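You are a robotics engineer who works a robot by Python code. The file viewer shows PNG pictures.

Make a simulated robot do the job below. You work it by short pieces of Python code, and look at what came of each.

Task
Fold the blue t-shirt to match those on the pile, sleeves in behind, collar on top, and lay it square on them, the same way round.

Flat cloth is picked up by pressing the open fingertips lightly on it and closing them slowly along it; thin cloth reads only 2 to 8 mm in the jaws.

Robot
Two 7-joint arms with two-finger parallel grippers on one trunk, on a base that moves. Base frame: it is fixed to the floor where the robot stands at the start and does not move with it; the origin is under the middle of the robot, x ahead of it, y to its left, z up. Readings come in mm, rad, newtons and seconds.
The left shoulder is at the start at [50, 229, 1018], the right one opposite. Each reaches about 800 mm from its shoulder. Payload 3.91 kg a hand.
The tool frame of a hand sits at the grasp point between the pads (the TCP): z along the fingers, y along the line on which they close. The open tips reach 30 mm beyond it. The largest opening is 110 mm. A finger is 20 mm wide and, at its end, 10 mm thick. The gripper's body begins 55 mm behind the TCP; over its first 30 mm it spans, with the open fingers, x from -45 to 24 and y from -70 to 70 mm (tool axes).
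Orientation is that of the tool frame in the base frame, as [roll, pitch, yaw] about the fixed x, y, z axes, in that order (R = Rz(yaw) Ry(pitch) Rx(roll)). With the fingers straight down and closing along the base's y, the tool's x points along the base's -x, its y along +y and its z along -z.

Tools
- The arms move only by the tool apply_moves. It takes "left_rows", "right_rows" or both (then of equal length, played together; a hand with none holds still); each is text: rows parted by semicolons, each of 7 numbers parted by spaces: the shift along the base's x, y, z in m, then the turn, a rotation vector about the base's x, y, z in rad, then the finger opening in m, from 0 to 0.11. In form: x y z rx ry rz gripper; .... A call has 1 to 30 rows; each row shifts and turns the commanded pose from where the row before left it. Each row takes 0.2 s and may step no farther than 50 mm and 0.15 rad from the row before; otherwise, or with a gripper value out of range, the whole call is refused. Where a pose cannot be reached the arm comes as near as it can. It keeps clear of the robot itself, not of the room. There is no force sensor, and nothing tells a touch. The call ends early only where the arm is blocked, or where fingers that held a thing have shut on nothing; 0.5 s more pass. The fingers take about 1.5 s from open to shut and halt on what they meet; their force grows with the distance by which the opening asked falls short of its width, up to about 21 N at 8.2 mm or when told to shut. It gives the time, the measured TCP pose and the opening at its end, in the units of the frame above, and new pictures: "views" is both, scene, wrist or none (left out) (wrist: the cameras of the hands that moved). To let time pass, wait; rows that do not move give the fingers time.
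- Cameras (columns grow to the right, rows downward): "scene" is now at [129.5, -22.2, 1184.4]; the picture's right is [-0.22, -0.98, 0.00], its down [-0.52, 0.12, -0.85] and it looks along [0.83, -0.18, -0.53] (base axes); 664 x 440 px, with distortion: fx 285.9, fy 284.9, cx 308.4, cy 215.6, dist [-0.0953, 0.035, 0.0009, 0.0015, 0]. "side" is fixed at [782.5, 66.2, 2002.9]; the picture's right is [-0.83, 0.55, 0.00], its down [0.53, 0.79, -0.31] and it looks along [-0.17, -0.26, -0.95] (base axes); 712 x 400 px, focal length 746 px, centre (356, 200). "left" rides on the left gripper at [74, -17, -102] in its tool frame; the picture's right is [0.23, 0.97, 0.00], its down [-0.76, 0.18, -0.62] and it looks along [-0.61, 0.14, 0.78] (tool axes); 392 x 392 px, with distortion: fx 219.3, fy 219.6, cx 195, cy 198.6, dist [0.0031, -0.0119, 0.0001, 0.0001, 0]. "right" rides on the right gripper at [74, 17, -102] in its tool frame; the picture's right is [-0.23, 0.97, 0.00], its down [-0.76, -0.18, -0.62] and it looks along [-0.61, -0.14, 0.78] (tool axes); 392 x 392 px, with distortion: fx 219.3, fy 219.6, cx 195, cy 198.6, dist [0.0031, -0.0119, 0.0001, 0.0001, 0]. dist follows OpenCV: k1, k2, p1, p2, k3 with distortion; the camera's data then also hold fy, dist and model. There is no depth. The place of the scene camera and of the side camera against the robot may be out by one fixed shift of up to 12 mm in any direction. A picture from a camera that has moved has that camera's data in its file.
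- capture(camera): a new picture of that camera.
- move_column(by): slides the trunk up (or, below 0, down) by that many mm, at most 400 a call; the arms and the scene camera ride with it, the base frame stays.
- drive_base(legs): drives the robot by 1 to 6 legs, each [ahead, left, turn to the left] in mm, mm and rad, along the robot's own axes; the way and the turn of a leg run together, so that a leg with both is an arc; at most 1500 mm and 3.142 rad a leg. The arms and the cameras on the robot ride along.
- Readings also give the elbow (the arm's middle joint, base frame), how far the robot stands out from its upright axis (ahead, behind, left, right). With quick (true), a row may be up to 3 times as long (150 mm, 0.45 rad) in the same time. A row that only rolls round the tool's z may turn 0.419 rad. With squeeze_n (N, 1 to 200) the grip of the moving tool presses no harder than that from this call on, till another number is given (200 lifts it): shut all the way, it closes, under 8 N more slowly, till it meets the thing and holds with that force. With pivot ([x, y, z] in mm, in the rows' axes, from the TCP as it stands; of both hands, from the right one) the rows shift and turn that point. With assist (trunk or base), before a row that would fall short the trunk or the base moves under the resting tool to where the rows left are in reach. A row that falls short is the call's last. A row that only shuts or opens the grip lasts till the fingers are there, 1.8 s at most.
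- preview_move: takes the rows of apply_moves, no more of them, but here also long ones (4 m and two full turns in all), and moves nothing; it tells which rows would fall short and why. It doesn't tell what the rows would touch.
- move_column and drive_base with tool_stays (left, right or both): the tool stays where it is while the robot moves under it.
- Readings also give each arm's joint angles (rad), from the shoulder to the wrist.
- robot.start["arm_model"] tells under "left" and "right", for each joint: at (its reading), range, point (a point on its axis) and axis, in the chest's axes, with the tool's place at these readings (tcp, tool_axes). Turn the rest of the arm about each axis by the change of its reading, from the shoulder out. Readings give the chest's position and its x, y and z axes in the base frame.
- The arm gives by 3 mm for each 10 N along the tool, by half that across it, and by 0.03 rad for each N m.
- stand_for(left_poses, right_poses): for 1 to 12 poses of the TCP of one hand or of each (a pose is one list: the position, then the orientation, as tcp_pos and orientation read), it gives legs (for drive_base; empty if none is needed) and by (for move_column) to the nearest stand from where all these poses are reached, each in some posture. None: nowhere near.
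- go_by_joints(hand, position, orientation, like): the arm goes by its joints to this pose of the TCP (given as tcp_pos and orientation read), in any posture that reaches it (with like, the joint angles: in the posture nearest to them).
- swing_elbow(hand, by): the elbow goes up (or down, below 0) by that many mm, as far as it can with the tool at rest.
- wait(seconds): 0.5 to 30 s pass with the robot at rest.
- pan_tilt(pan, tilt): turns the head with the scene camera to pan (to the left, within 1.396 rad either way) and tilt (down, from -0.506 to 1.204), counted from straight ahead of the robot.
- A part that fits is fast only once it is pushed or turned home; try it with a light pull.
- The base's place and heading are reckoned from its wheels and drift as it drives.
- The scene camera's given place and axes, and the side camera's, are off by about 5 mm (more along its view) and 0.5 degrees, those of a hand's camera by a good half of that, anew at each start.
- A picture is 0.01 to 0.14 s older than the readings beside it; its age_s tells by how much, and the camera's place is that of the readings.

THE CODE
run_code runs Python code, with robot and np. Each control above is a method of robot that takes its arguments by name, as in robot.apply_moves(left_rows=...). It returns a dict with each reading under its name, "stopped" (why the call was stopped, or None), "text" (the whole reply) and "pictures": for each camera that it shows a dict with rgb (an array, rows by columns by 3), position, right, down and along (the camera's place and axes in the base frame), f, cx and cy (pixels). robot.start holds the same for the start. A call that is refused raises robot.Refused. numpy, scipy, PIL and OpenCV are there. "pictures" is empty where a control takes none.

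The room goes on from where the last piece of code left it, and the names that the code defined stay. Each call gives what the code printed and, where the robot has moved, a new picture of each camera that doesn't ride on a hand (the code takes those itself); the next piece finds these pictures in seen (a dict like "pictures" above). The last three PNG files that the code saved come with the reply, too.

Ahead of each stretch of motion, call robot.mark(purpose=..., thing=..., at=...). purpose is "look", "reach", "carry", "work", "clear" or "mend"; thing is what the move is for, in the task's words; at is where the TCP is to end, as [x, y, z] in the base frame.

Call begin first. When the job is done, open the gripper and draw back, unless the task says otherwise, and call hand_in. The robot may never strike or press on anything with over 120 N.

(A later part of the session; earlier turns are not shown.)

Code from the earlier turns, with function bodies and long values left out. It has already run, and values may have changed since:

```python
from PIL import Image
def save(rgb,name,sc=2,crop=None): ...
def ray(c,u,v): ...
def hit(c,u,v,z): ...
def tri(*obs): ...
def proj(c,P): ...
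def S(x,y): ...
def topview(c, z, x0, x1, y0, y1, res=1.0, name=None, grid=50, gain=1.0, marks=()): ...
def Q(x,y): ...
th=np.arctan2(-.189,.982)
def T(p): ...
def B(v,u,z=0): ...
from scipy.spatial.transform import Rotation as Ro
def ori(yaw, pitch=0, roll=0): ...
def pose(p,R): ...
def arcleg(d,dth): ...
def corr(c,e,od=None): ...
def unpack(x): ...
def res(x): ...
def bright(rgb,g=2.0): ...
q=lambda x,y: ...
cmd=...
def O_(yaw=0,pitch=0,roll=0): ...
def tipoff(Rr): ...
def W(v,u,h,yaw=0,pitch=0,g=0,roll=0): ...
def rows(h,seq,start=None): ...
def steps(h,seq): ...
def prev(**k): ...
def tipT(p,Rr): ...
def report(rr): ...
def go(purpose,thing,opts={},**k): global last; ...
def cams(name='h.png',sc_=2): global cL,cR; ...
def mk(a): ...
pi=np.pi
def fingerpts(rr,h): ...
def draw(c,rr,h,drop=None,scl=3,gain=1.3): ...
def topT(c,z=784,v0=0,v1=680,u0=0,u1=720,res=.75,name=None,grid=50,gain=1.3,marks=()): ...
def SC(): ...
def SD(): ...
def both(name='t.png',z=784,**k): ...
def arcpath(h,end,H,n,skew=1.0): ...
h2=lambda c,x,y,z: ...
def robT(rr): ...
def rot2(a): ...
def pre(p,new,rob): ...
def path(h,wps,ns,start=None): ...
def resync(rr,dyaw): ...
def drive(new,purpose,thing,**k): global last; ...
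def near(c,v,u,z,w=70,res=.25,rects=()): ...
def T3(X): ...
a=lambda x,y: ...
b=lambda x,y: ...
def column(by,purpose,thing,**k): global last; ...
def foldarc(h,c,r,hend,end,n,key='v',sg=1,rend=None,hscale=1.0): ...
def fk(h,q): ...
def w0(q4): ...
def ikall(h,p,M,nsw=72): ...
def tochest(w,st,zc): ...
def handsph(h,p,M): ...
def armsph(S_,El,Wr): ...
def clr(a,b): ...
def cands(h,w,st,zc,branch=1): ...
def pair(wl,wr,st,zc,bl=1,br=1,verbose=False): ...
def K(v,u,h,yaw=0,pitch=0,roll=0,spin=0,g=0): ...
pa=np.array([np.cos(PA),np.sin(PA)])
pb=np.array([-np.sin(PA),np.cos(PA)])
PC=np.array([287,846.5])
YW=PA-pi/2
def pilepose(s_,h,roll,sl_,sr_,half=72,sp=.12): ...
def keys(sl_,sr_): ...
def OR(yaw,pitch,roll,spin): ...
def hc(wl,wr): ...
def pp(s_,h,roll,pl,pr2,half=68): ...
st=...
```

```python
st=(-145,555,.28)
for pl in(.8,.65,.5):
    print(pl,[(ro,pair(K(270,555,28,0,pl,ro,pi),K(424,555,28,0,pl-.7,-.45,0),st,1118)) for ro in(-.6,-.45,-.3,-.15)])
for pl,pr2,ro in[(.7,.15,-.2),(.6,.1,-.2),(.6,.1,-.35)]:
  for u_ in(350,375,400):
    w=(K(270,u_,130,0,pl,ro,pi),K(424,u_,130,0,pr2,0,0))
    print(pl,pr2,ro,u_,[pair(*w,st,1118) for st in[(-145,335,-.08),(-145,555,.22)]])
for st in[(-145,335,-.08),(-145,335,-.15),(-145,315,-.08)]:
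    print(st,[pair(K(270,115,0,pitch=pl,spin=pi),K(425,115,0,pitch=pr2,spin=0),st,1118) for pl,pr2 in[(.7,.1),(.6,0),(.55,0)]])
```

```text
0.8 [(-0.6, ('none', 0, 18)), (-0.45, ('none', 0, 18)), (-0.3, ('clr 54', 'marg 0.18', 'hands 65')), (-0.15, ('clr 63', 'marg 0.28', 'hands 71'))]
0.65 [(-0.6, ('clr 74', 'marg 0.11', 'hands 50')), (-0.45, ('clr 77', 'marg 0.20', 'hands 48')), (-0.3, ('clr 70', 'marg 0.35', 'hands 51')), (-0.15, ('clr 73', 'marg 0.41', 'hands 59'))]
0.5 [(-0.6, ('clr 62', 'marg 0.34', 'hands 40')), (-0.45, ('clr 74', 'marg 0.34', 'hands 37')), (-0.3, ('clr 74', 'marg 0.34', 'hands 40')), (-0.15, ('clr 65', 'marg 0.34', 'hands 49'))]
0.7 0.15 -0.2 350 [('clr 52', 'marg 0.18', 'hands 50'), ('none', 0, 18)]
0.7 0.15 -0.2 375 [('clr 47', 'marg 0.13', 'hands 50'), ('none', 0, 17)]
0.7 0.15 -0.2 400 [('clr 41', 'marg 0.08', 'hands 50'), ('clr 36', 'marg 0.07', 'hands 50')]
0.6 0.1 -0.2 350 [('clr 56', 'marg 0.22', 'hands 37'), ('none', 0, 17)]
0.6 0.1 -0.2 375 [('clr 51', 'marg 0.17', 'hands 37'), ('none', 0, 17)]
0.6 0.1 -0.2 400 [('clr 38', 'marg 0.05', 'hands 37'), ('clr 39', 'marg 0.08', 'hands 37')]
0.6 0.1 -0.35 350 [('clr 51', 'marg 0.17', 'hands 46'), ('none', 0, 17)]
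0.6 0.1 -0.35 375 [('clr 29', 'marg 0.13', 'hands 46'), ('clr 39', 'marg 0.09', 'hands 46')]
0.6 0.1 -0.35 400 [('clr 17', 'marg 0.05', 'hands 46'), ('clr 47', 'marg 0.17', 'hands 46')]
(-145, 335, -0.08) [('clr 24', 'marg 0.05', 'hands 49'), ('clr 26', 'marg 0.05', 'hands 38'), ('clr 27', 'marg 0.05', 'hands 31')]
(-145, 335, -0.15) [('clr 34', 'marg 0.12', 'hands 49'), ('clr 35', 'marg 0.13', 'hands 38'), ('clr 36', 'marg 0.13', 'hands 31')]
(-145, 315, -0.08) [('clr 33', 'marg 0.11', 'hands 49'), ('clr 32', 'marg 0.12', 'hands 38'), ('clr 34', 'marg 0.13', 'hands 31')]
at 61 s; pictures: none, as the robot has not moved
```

```python
def single(h,w,st,zc=1118):
    c_=cands(h,w,st,zc);return max([min(c['m'],c['c']/150) for c in c_]) if c_ else -1
S2=(-145,330,-.15);S3=(-145,555,.24)
best=[]
for u_ in(360,385,410):
  L_=[(min(single('left',w,S2),single('left',w,S3)),pl,ro,w) for pl in(.4,.55,.7) for ro in(-.2,-.4,-.6) for w in[K(270,u_,195,0,pl,ro,pi)]]
  R_=[(min(single('right',w,S2),single('right',w,S3)),pl,ro,w) for pl in(.1,.25,.4) for ro in(0,.2,.35) for w in[K(424,u_,195,0,pl,ro,0)]]
  for a in L_:
    for b in R_:
        c=hc(a[3],b[3]);best.append((round(min(a[0],b[0],c/200),3),u_,a[1:3],b[1:3],round(a[0],2),round(b[0],2),c))
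best.sort(reverse=True)
for b in best[:8]:print(b)
```

```text
(np.float64(0.146), 385, (0.4, -0.4), (0.25, 0.35), np.float64(0.15), np.float64(0.34), 43)
(np.float64(0.146), 385, (0.4, -0.4), (0.25, 0.2), np.float64(0.15), np.float64(0.24), 39)
(np.float64(0.146), 385, (0.4, -0.4), (0.1, 0.35), np.float64(0.15), np.float64(0.24), 59)
(np.float64(0.142), 360, (0.4, -0.6), (0.4, 0.35), np.float64(0.14), np.float64(0.49), 36)
(np.float64(0.142), 360, (0.4, -0.6), (0.4, 0.2), np.float64(0.14), np.float64(0.39), 29)
(np.float64(0.142), 360, (0.4, -0.6), (0.25, 0.35), np.float64(0.14), np.float64(0.42), 52)
(np.float64(0.142), 360, (0.4, -0.6), (0.25, 0.2), np.float64(0.14), np.float64(0.32), 45)
(np.float64(0.142), 360, (0.4, -0.6), (0.25, 0), np.float64(0.14), np.float64(0.17), 39)
at 61 s; pictures: none, as the robot has not moved
```

```python
def emu(w,st,dz=0):
    rob=robT(last);p,M=tochest(w,st,dz)
    A=Ro.from_euler('z',th+rob[2]);return dict(p=A.apply(p)+B(rob[0],rob[1],0),R=A*Ro.from_matrix(M),g=w['g'],a=w['a'])
def ride(h,st):
    rob=robT(last);a=cmd[h]['a'].copy();a[:2]=rot2(st[2]-rob[2])@(a[:2]-rob[:2])+st[:2];a[3]+=st[2]-rob[2];return mk(a)
S2=np.array([-145,330,-.15]);S3=np.array([-145,555,.24])
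l0,r0=ride('left',S2),ride('right',S2);print(l0['a'],r0['a'])
al=path('left',[dict(v=330,u=270,h=75,yaw=-.1,pitch=.3,spin=.75*pi),dict(v=270,u=115,h=28,yaw=0,pitch=.62,spin=pi,g=40)],[3,3],l0)
ar=path('right',[dict(v=385,u=50,h=55,yaw=-.1,pitch=-.1,spin=-pi/4),dict(v=425,u=115,h=24,yaw=0,pitch=.08,spin=0,g=40)],[3,3],r0)
bl=path('left',[dict(h=0),dict(u=190,h=140,pitch=.55,roll=-.1),dict(u=290,h=195,pitch=.45,roll=-.3),dict(u=385,h=195,pitch=.42,roll=-.42)],[1,2,2,2],al[-1])
br=path('right',[dict(h=0),dict(u=190,h=140,pitch=.1,roll=.05),dict(u=290,h=195,pitch=.15,roll=.2),dict(u=385,h=195,pitch=.15,roll=.3)],[1,2,2,2],ar[-1])
mid=[S2+(S3-S2)*t for t in(.25,.5,.75,1)]
cl_=path('left',[dict(u=480,h=150,pitch=.5,roll=-.45),dict(u=550,h=30,pitch=.6,roll=-.5)],[3,3],bl[-1])
cr_=path('right',[dict(u=480,h=150,pitch=.1,roll=-.1),dict(u=550,h=30,pitch=.05,roll=-.45)],[3,3],br[-1])
EL=[emu(w,S2) for w in al+bl]+[emu(bl[-1],m) for m in mid]+[emu(w,S3) for w in cl_]
ER=[emu(w,S2) for w in ar+br]+[emu(br[-1],m) for m in mid]+[emu(w,S3) for w in cr_]
print([hc(a,b) for a,b in zip(EL,ER)])
rr=prev(left=EL,right=ER)
```

```text
[443.685 337.226  62.     -0.22   -0.15    0.      1.571  30.   ] [277.989  -4.847  44.     -0.22   -0.55    0.     -1.571  30.   ]
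[119, 76, 52, 37, 29, 40, 38, 33, 29, 31, 41, 51, 57, 57, 57, 57, 57, 51, 41, 34, 32, 33, 36]
{'left': (np.float64(97.1), 0.337), 'right': (np.float64(113.2), 0.336)}
every row is in reach
at 61 s; pictures: scene, side
```

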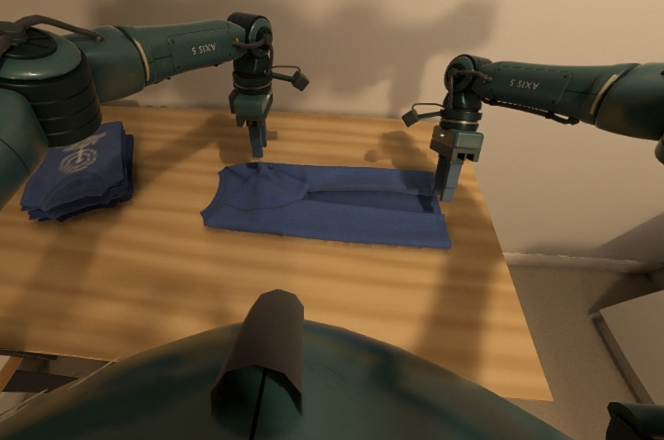

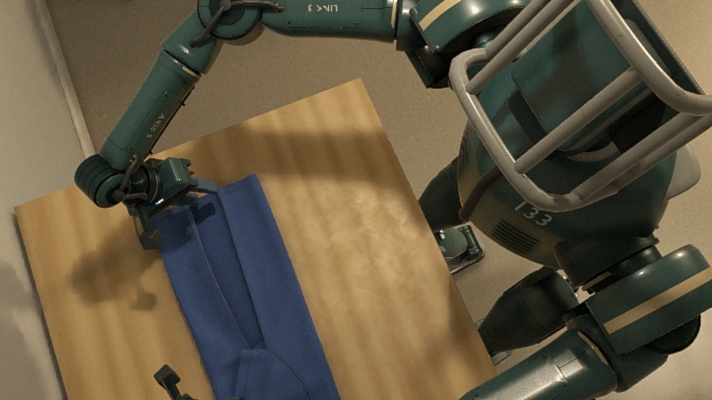

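```python
i_=[2,5,8,10,12,14,16,19,22]
pl,pr2=.6,-.2
ks=[(K(280,570,0,0,pl,-.12,pi),K(412,570,0,0,pr2,-.12,0)),(K(280,520,170,0,pl,-.1,pi),K(412,520,170,0,pr2,-.1,0)),(K(280,540,300,0,pl,.2,pi),K(412,540,300,0,pr2,.2,0)),
    (K(320,690,330,-.4,pl,.55,pi),K(441,639,330,-.4,pr2,.55,0)),(K(380,860,330,-.8,pl,.85,pi),K(472,765,330,-.8,pr2,.85,0)),pp(205,320,1.05,pl,pr2),pp(205,285,1.05,pl,pr2),pp(160,250,1.05,pl,pr2),pp(110,190,1.,pl,pr2),pp(60,120,1.,pl,pr2),pp(25,72,.95,pl,pr2),pp(-40,90,.95,pl,pr2)]
rr=prev(left=[EL[i] for i in i_]+[emu(k[0],S3) for k in ks],right=[ER[i] for i in i_]+[emu(k[1],S3) for k in ks])
```

```text
{'left': (np.float64(193.2), 1.006), 'right': (np.float64(225.2), 1.001)}
every row is in reach
at 61 s; pictures: scene, side
```

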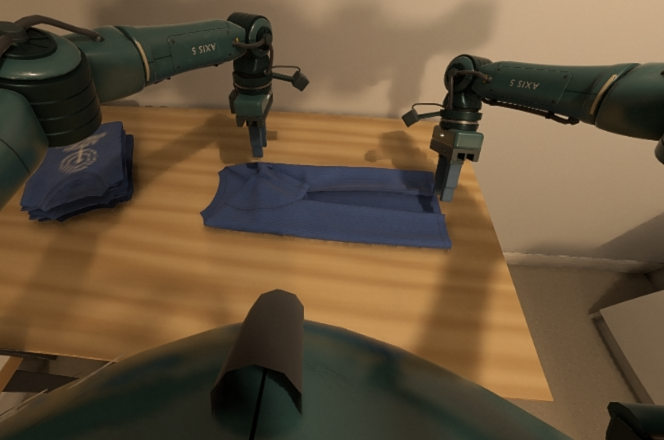

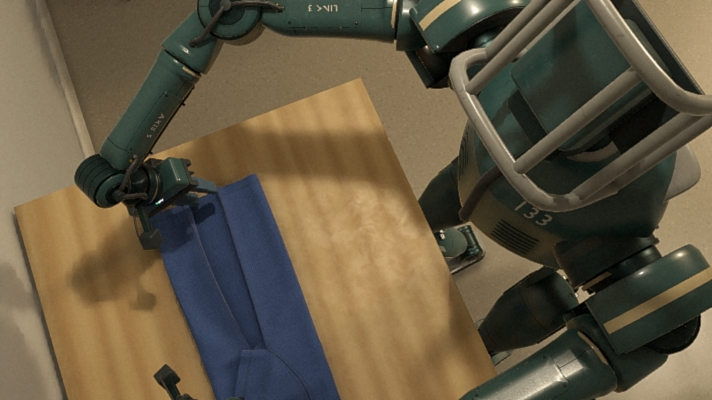

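```python
drive(S2,'reach','hem of the blue t-shirt')
al=path('left',[dict(v=330,u=270,h=70,yaw=-.1,pitch=.25,spin=.75*pi),dict(v=272,u=116,h=28,yaw=0,pitch=.65,spin=pi,g=40)],[7,7])
ar=path('right',[dict(v=385,u=55,h=45,yaw=-.1,pitch=-.2,spin=-pi/4),dict(v=425,u=116,h=26,yaw=0,pitch=.08,spin=0,g=40)],[7,7])
rr=prev(left=al,right=ar)
if 'every row' in rr['text']:
    go('reach','hem of the blue t-shirt',left=al,right=ar);cams()
    Image.fromarray(np.hstack([near(cL,280,130,788,80,.22,fingerpts(last,'left')),near(cR,410,130,786,80,.22,fingerpts(last,'right'))])).save('a.png')
```

```text
leg [  3.72  -20.309  -0.22 ] robot [-145.7    331.7     -0.158]
t 62.6 stopped None chest [345.4, -106.5, 1118.3]
left tip [442.8 333.3  62.2] err [0. 0. 0.] rot err 0.0 grip 29.6 q [1.583, 0.099, -1.888, 0.731, -1.255, 1.503, -1.047] elbow [766.0, -2.8, 1116.1]
right tip [274.   -7.2  44.7] err [0. 0. 0.] rot err 0.0 grip 30.0 q [1.58, 0.581, -1.986, 1.068, -1.091, 1.703, -1.08] elbow [515.0, -575.8, 1113.1]
{'left': (np.float64(29.4), 0.143), 'right': (np.float64(23.7), 0.141)}
every row is in reach
t 65.9 stopped None chest [345.8, -106.8, 1111.3]
left tip [271.8 115.2  27.6] err [-0.3 -0.7 -0.4] rot err 0.002 grip 40.0 q [1.588, -0.344, -1.99, 1.374, -2.096, 1.401, 2.035] elbow [697.9, -120.0, 1108.0]
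right tip [425.9 116.4  25.6] err [ 0.9  0.2 -0.4] rot err 0.004 grip 40.0 q [1.555, 0.291, -1.866, 1.012, -1.463, 1.243, -2.585] elbow [575.0, -508.0, 1101.1]
at 66 s; pictures: scene, side, h.png, a.png
```

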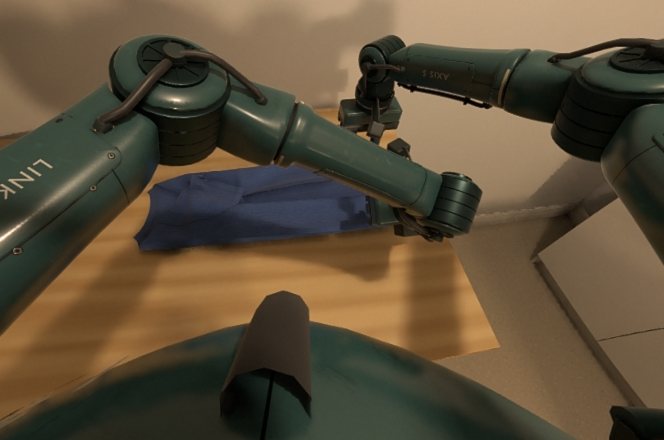

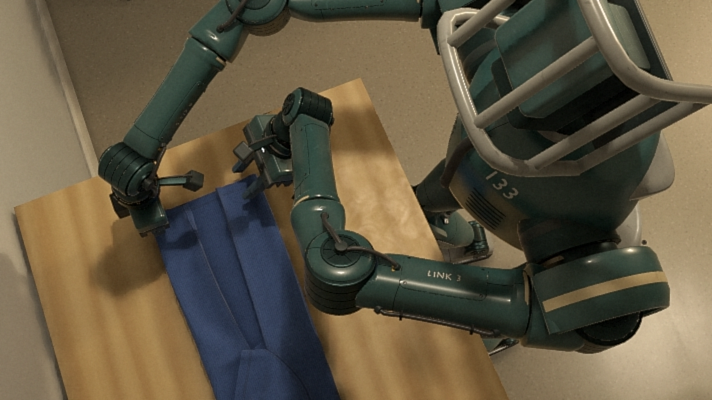

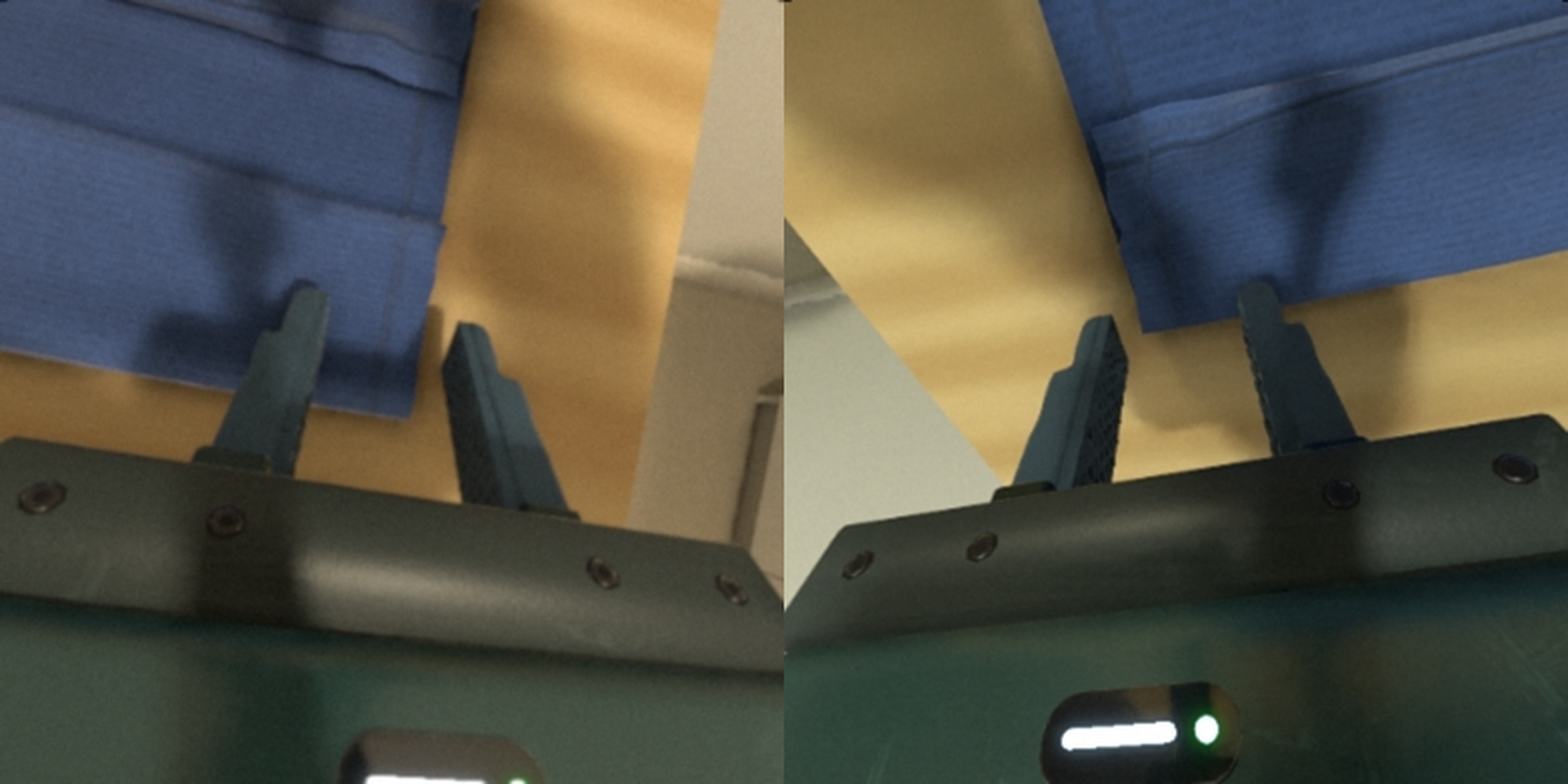

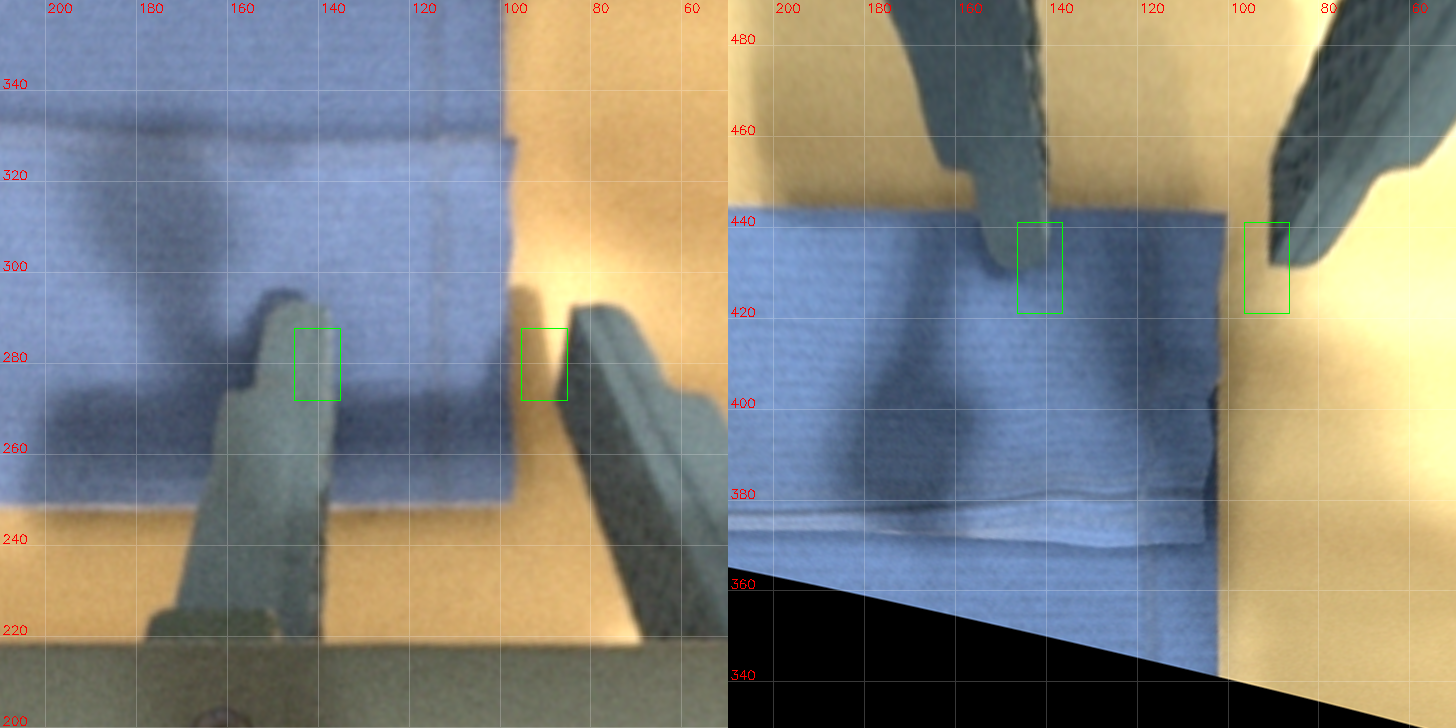

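```python
ql=path('left',[dict(u=112,h=10,roll=.07),dict(h=0.5)],[2,2]);qr=path('right',[dict(v=421,u=115,h=8,roll=.07),dict(h=-2)],[2,2])
rr=prev(left=ql,right=qr)
if 'every row' in rr['text']:
    go('reach','hem of the blue t-shirt',left=ql,right=qr);cams()
```

```text
{'left': (np.float64(10.9), 0.035), 'right': (np.float64(10.7), 0.035)}
every row is in reach
t 67.2 stopped None chest [345.1, -106.6, 1111.1]
left tip [271.9 111.5   2. ] err [-0.3 -0.4  1.5] rot err 0.002 grip 40.0 q [1.442, -0.38, -1.951, 1.243, -2.199, 1.48, 1.925] elbow [686.0, -127.0, 1067.0]
right tip [421.4 114.8  -0.5] err [ 0.4 -0.2  1.5] rot err 0.001 grip 39.8 q [1.496, 0.323, -1.847, 1.009, -1.447, 1.176, -2.623] elbow [568.0, -516.1, 1083.1]
at 67 s; pictures: scene, side, h.png
```

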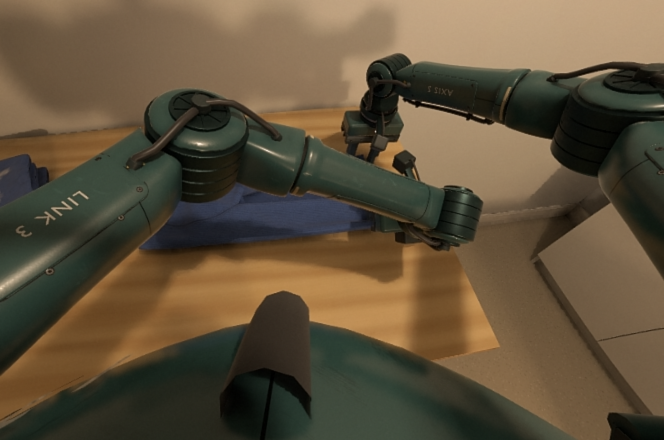

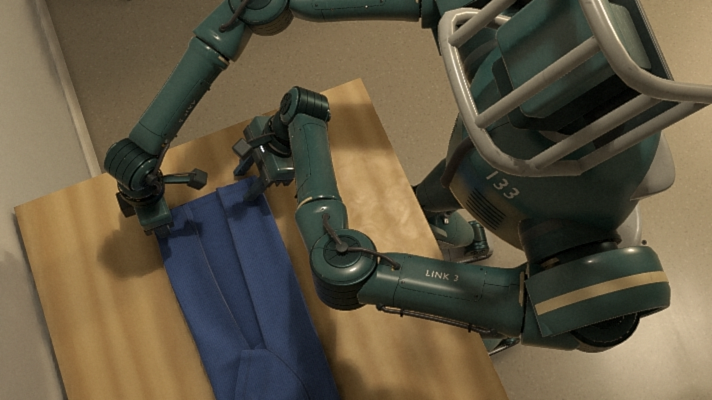

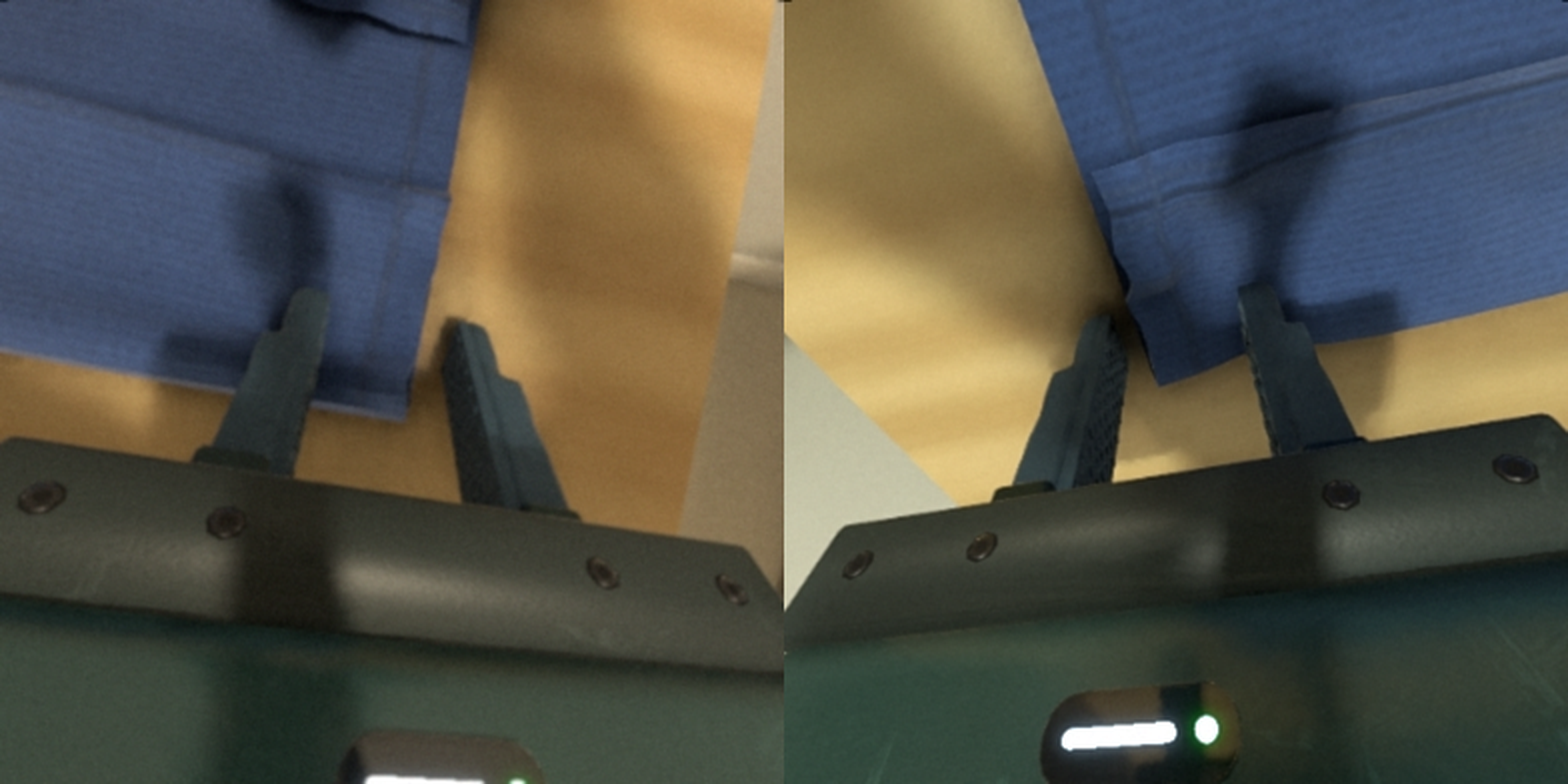

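```python
ql=path('left',[dict(h=-1.5),dict(u=128.5,g=7,h=-2),dict(u=129.5,g=0),dict(g=0)],[1,6,1,1]);qr=path('right',[dict(h=-4),dict(u=131.5,g=7,h=-4.5),dict(u=132.5,g=0),dict(g=0)],[1,6,1,1])
go('reach','hem of the blue t-shirt',left=ql,right=qr);cams()
```

```text
t 69.0 stopped None chest [344.1, -106.4, 1111.0]
left tip [272.2 127.4   2.7] err [-0.6 -1.8  4.5] rot err 0.014 grip 8.2 q [1.454, -0.328, -1.958, 1.333, -2.218, 1.491, 1.967] elbow [698.0, -116.0, 1070.0]
right tip [421.  131.1  -0. ] err [-0.  -1.4  4.5] rot err 0.007 grip 5.2 q [1.497, 0.295, -1.848, 1.011, -1.456, 1.173, -2.587] elbow [573.1, -509.0, 1083.0]
at 69 s; pictures: scene, side, h.png
```

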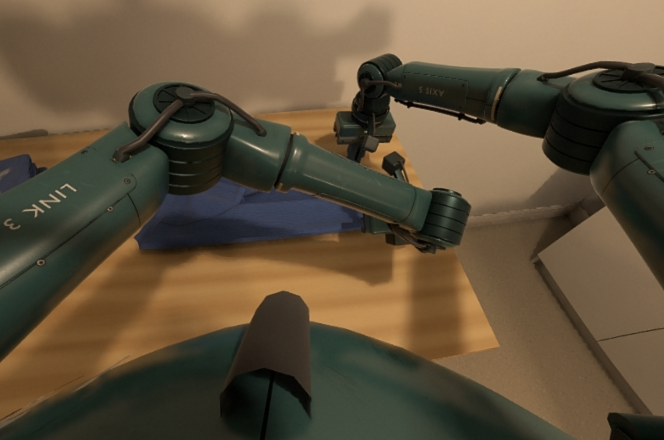

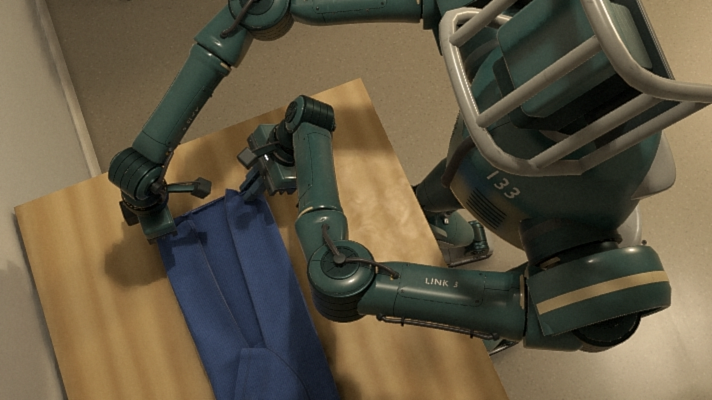

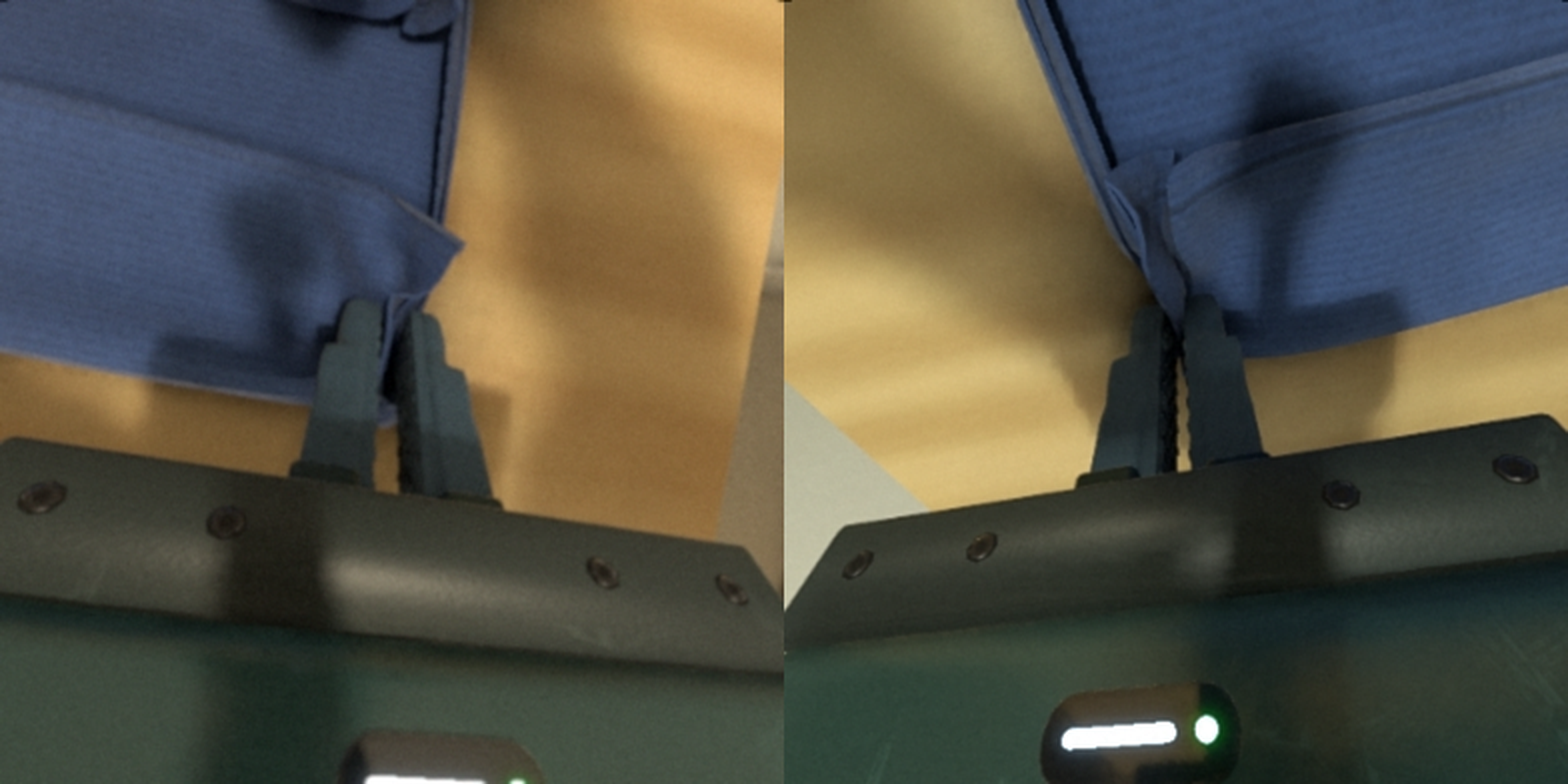

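```python
bl=path('left',[dict(u=150,h=65,pitch=.62,roll=0),dict(u=195,h=138,pitch=.55,roll=-.12),dict(u=280,h=188,pitch=.47,roll=-.3),dict(u=385,h=192,pitch=.42,roll=-.42)],[4,3,4,4])
br=path('right',[dict(u=151,h=63,pitch=.1,roll=.08),dict(u=196,h=136,roll=.12),dict(u=281,h=186,pitch=.13,roll=.22),dict(u=386,h=190,pitch=.15,roll=.3)],[4,3,4,4])
print([hc(a,b) for a,b in zip(bl,br)])
rr=prev(left=bl,right=br)
if 'every row' in rr['text']:
    go('work','hem of the blue t-shirt',left=bl,right=br);cams()
```

```text
[37, 35, 34, 33, 31, 29, 28, 30, 33, 37, 42, 46, 50, 51, 51]
{'left': (np.float64(32.1), 0.049), 'right': (np.float64(31.2), 0.026)}
every row is in reach
t 72.7 stopped None chest [345.5, -106.7, 1117.3]
left tip [272.2 384.3 192. ] err [ 0.1 -0.8  0.1] rot err 0.005 grip 3.8 q [1.639, 0.981, -1.468, 2.36, -1.862, 1.258, 1.689] elbow [731.2, 259.1, 1131.9]
right tip [421.  385.5 190.1] err [-0.1 -0.6  0.1] rot err 0.005 grip 4.4 q [1.719, -0.159, -1.62, 0.796, -1.311, 1.3, -2.334] elbow [620.1, -377.0, 1161.1]
at 73 s; pictures: scene, side, h.png
```

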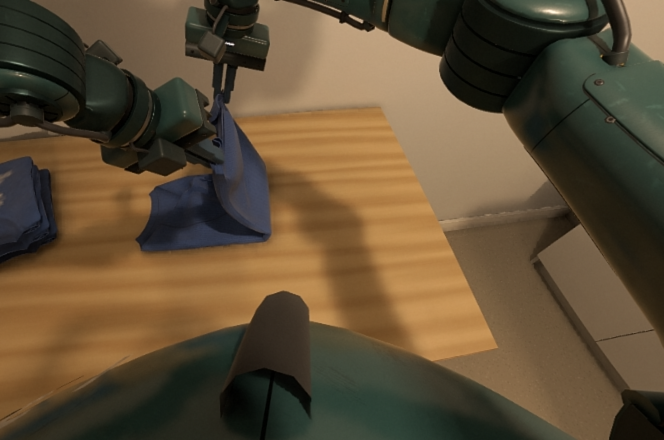

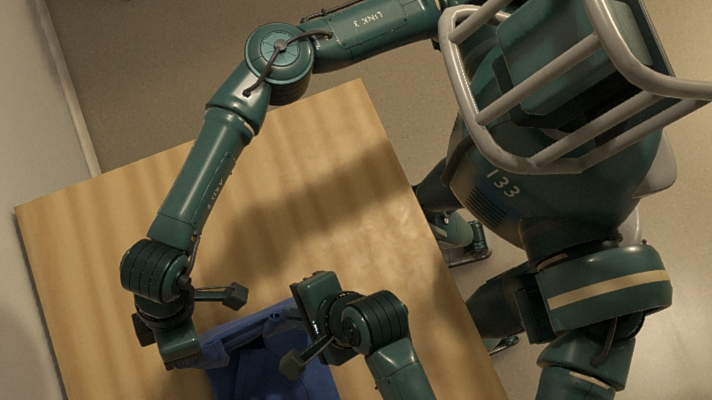

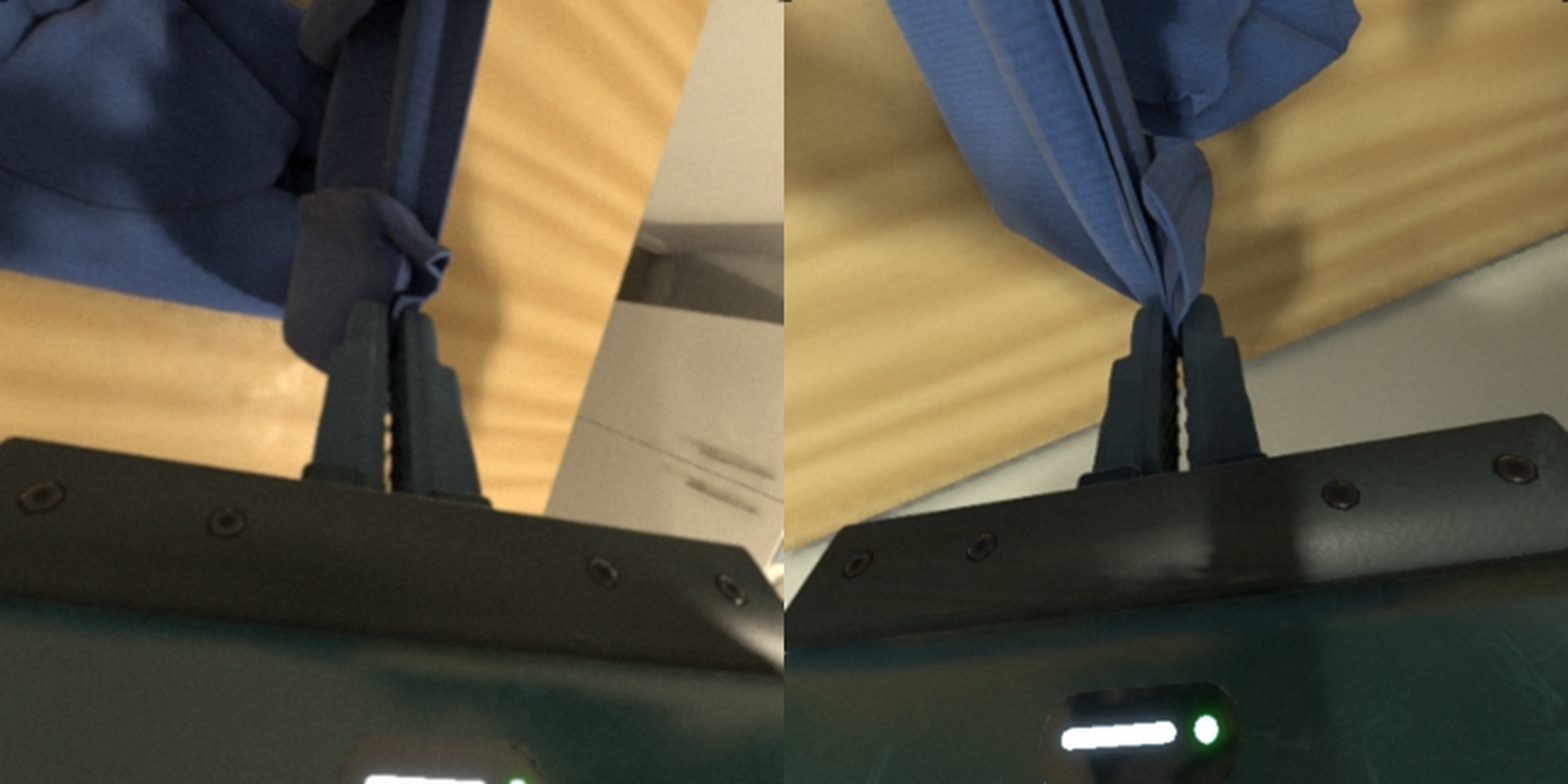

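```python
save(bright(robot.capture(camera='scene')['pictures']['scene']['rgb'],2.2),'a.png',6,(120,70,300,265))
save(bright(robot.capture(camera='side')['pictures']['side']['rgb'],2.2),'b.png',6,(160,270,360,400))
save(bright(cL['rgb'],2.5),'c.png',5,(110,0,280,230))
```

```text
at 73 s; pictures: a.png, b.png, c.png
```

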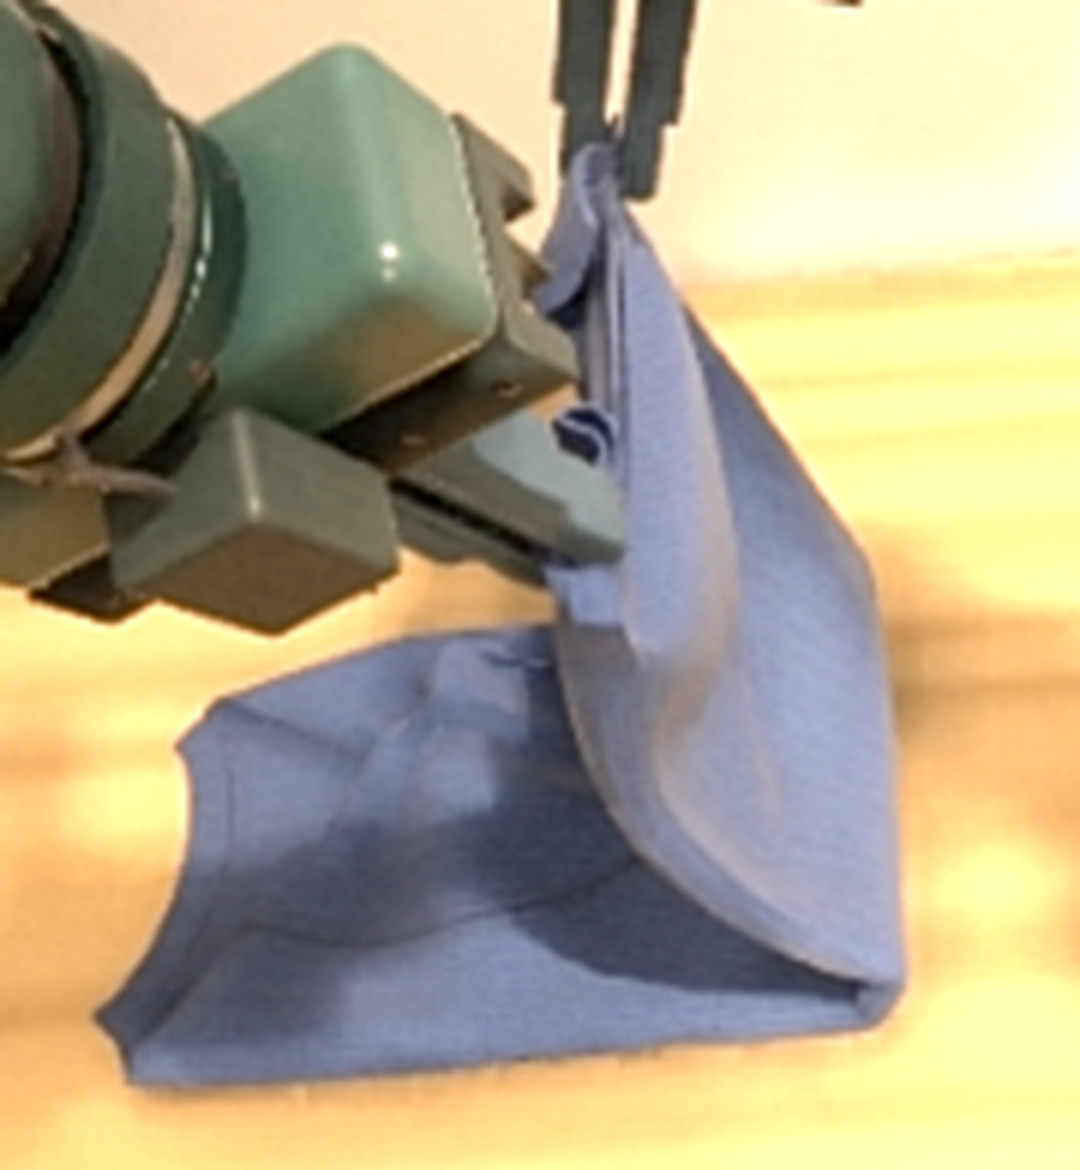

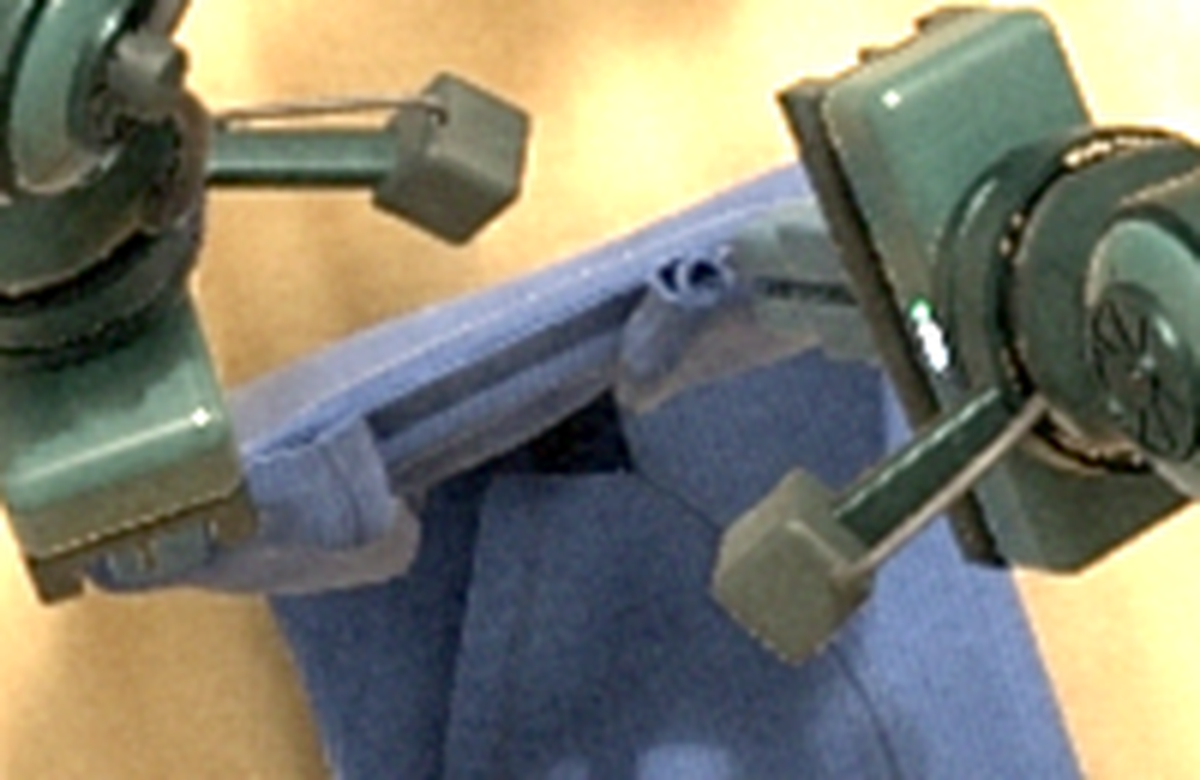

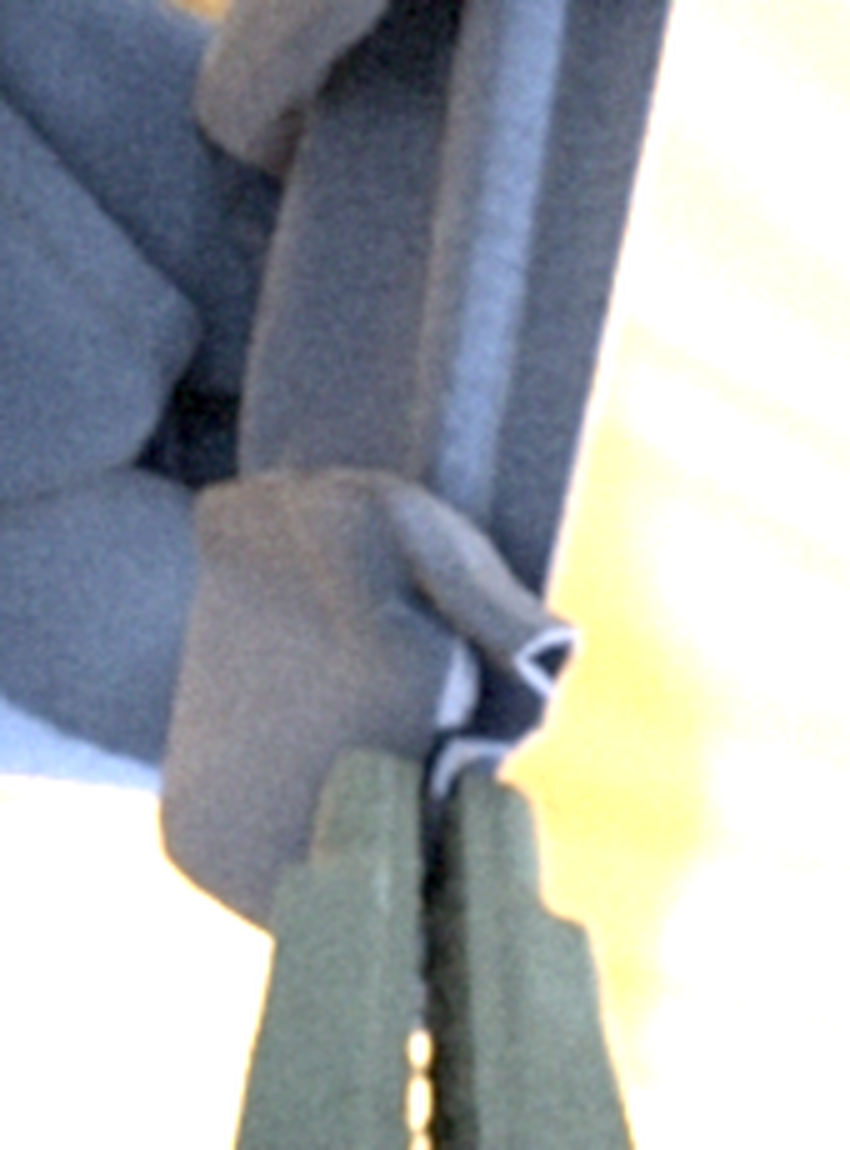

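```python
rob=robT(last);d=rot2(-rob[2])@(S3[:2]-rob[:2]);leg=arcleg(d,S3[2]-rob[2])
# where the arc takes the robot's middle
for t in(.25,.5,.75,1):
    a=leg[2]*t;M=np.array([[np.sin(a),-(1-np.cos(a))],[1-np.cos(a),np.sin(a)]])/leg[2];print(rob[:2]+rot2(rob[2])@M@leg[:2])
robot.mark(purpose='work',thing='hem of the blue t-shirt',at=[float(x) for x in cmd['left']['p']])
last=robot.drive_base(legs=[leg],tool_stays='both');print(last['text']);print(robT(last));report(last);cams();both()
```

```text
[-137.172  387.146]
[-134.203  443.265]
[-136.821  499.401]
[-145.  555.]
time_s: 78.6
left_tcp_pos: [763.8, -127.4, 1001.5]
left_orientation: [2.69, -0.381, -0.016]
left_grip_width: 3.8
left_joint angles: [1.667, -0.257, -1.513, 1.499, -1.908, 1.206, 1.679]
left_elbow: [724.1, 256.1, 1146.0]
right_tcp_pos: [913.5, -177.7, 1000.4]
right_orientation: [2.84, 0.143, 2.908]
right_grip_width: 4.4
right_joint angles: [1.826, 1.094, -1.714, 1.641, -1.342, 1.33, -2.347]
right_elbow: [615.9, -377.1, 1154.9]
trunk travel left (down, up): [-337.0, 166.0]
robot x, y, heading: [386.2, 106.5, 0.046]
stands out: [550.0, 300.0, 300.0, 560.0]
chest position: [387.1, 108.4, 1116.9]
chest axes: [[0.9989, 0.0477, -0.0001], [-0.0477, 0.9989, 0.0], [0.0001, 0.0001, 1.0]]
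head pan, tilt: [0.002, 0.949]
[-146.3    549.8      0.236]
t 78.6 stopped None chest [387.1, 108.4, 1116.9]
left tip [271.7 378.7 191.7] err [-1.4 -6.2 -0.2] rot err 0.006 grip 3.8 q [1.667, -0.257, -1.513, 1.499, -1.908, 1.206, 1.679] elbow [724.1, 256.1, 1146.0]
right tip [420.2 379.5 189.7] err [-2.  -6.2 -0.3] rot err 0.002 grip 4.4 q [1.826, 1.094, -1.714, 1.641, -1.342, 1.33, -2.347] elbow [615.9, -377.1, 1154.9]
at 79 s; pictures: scene, side, h.png, t.png
```

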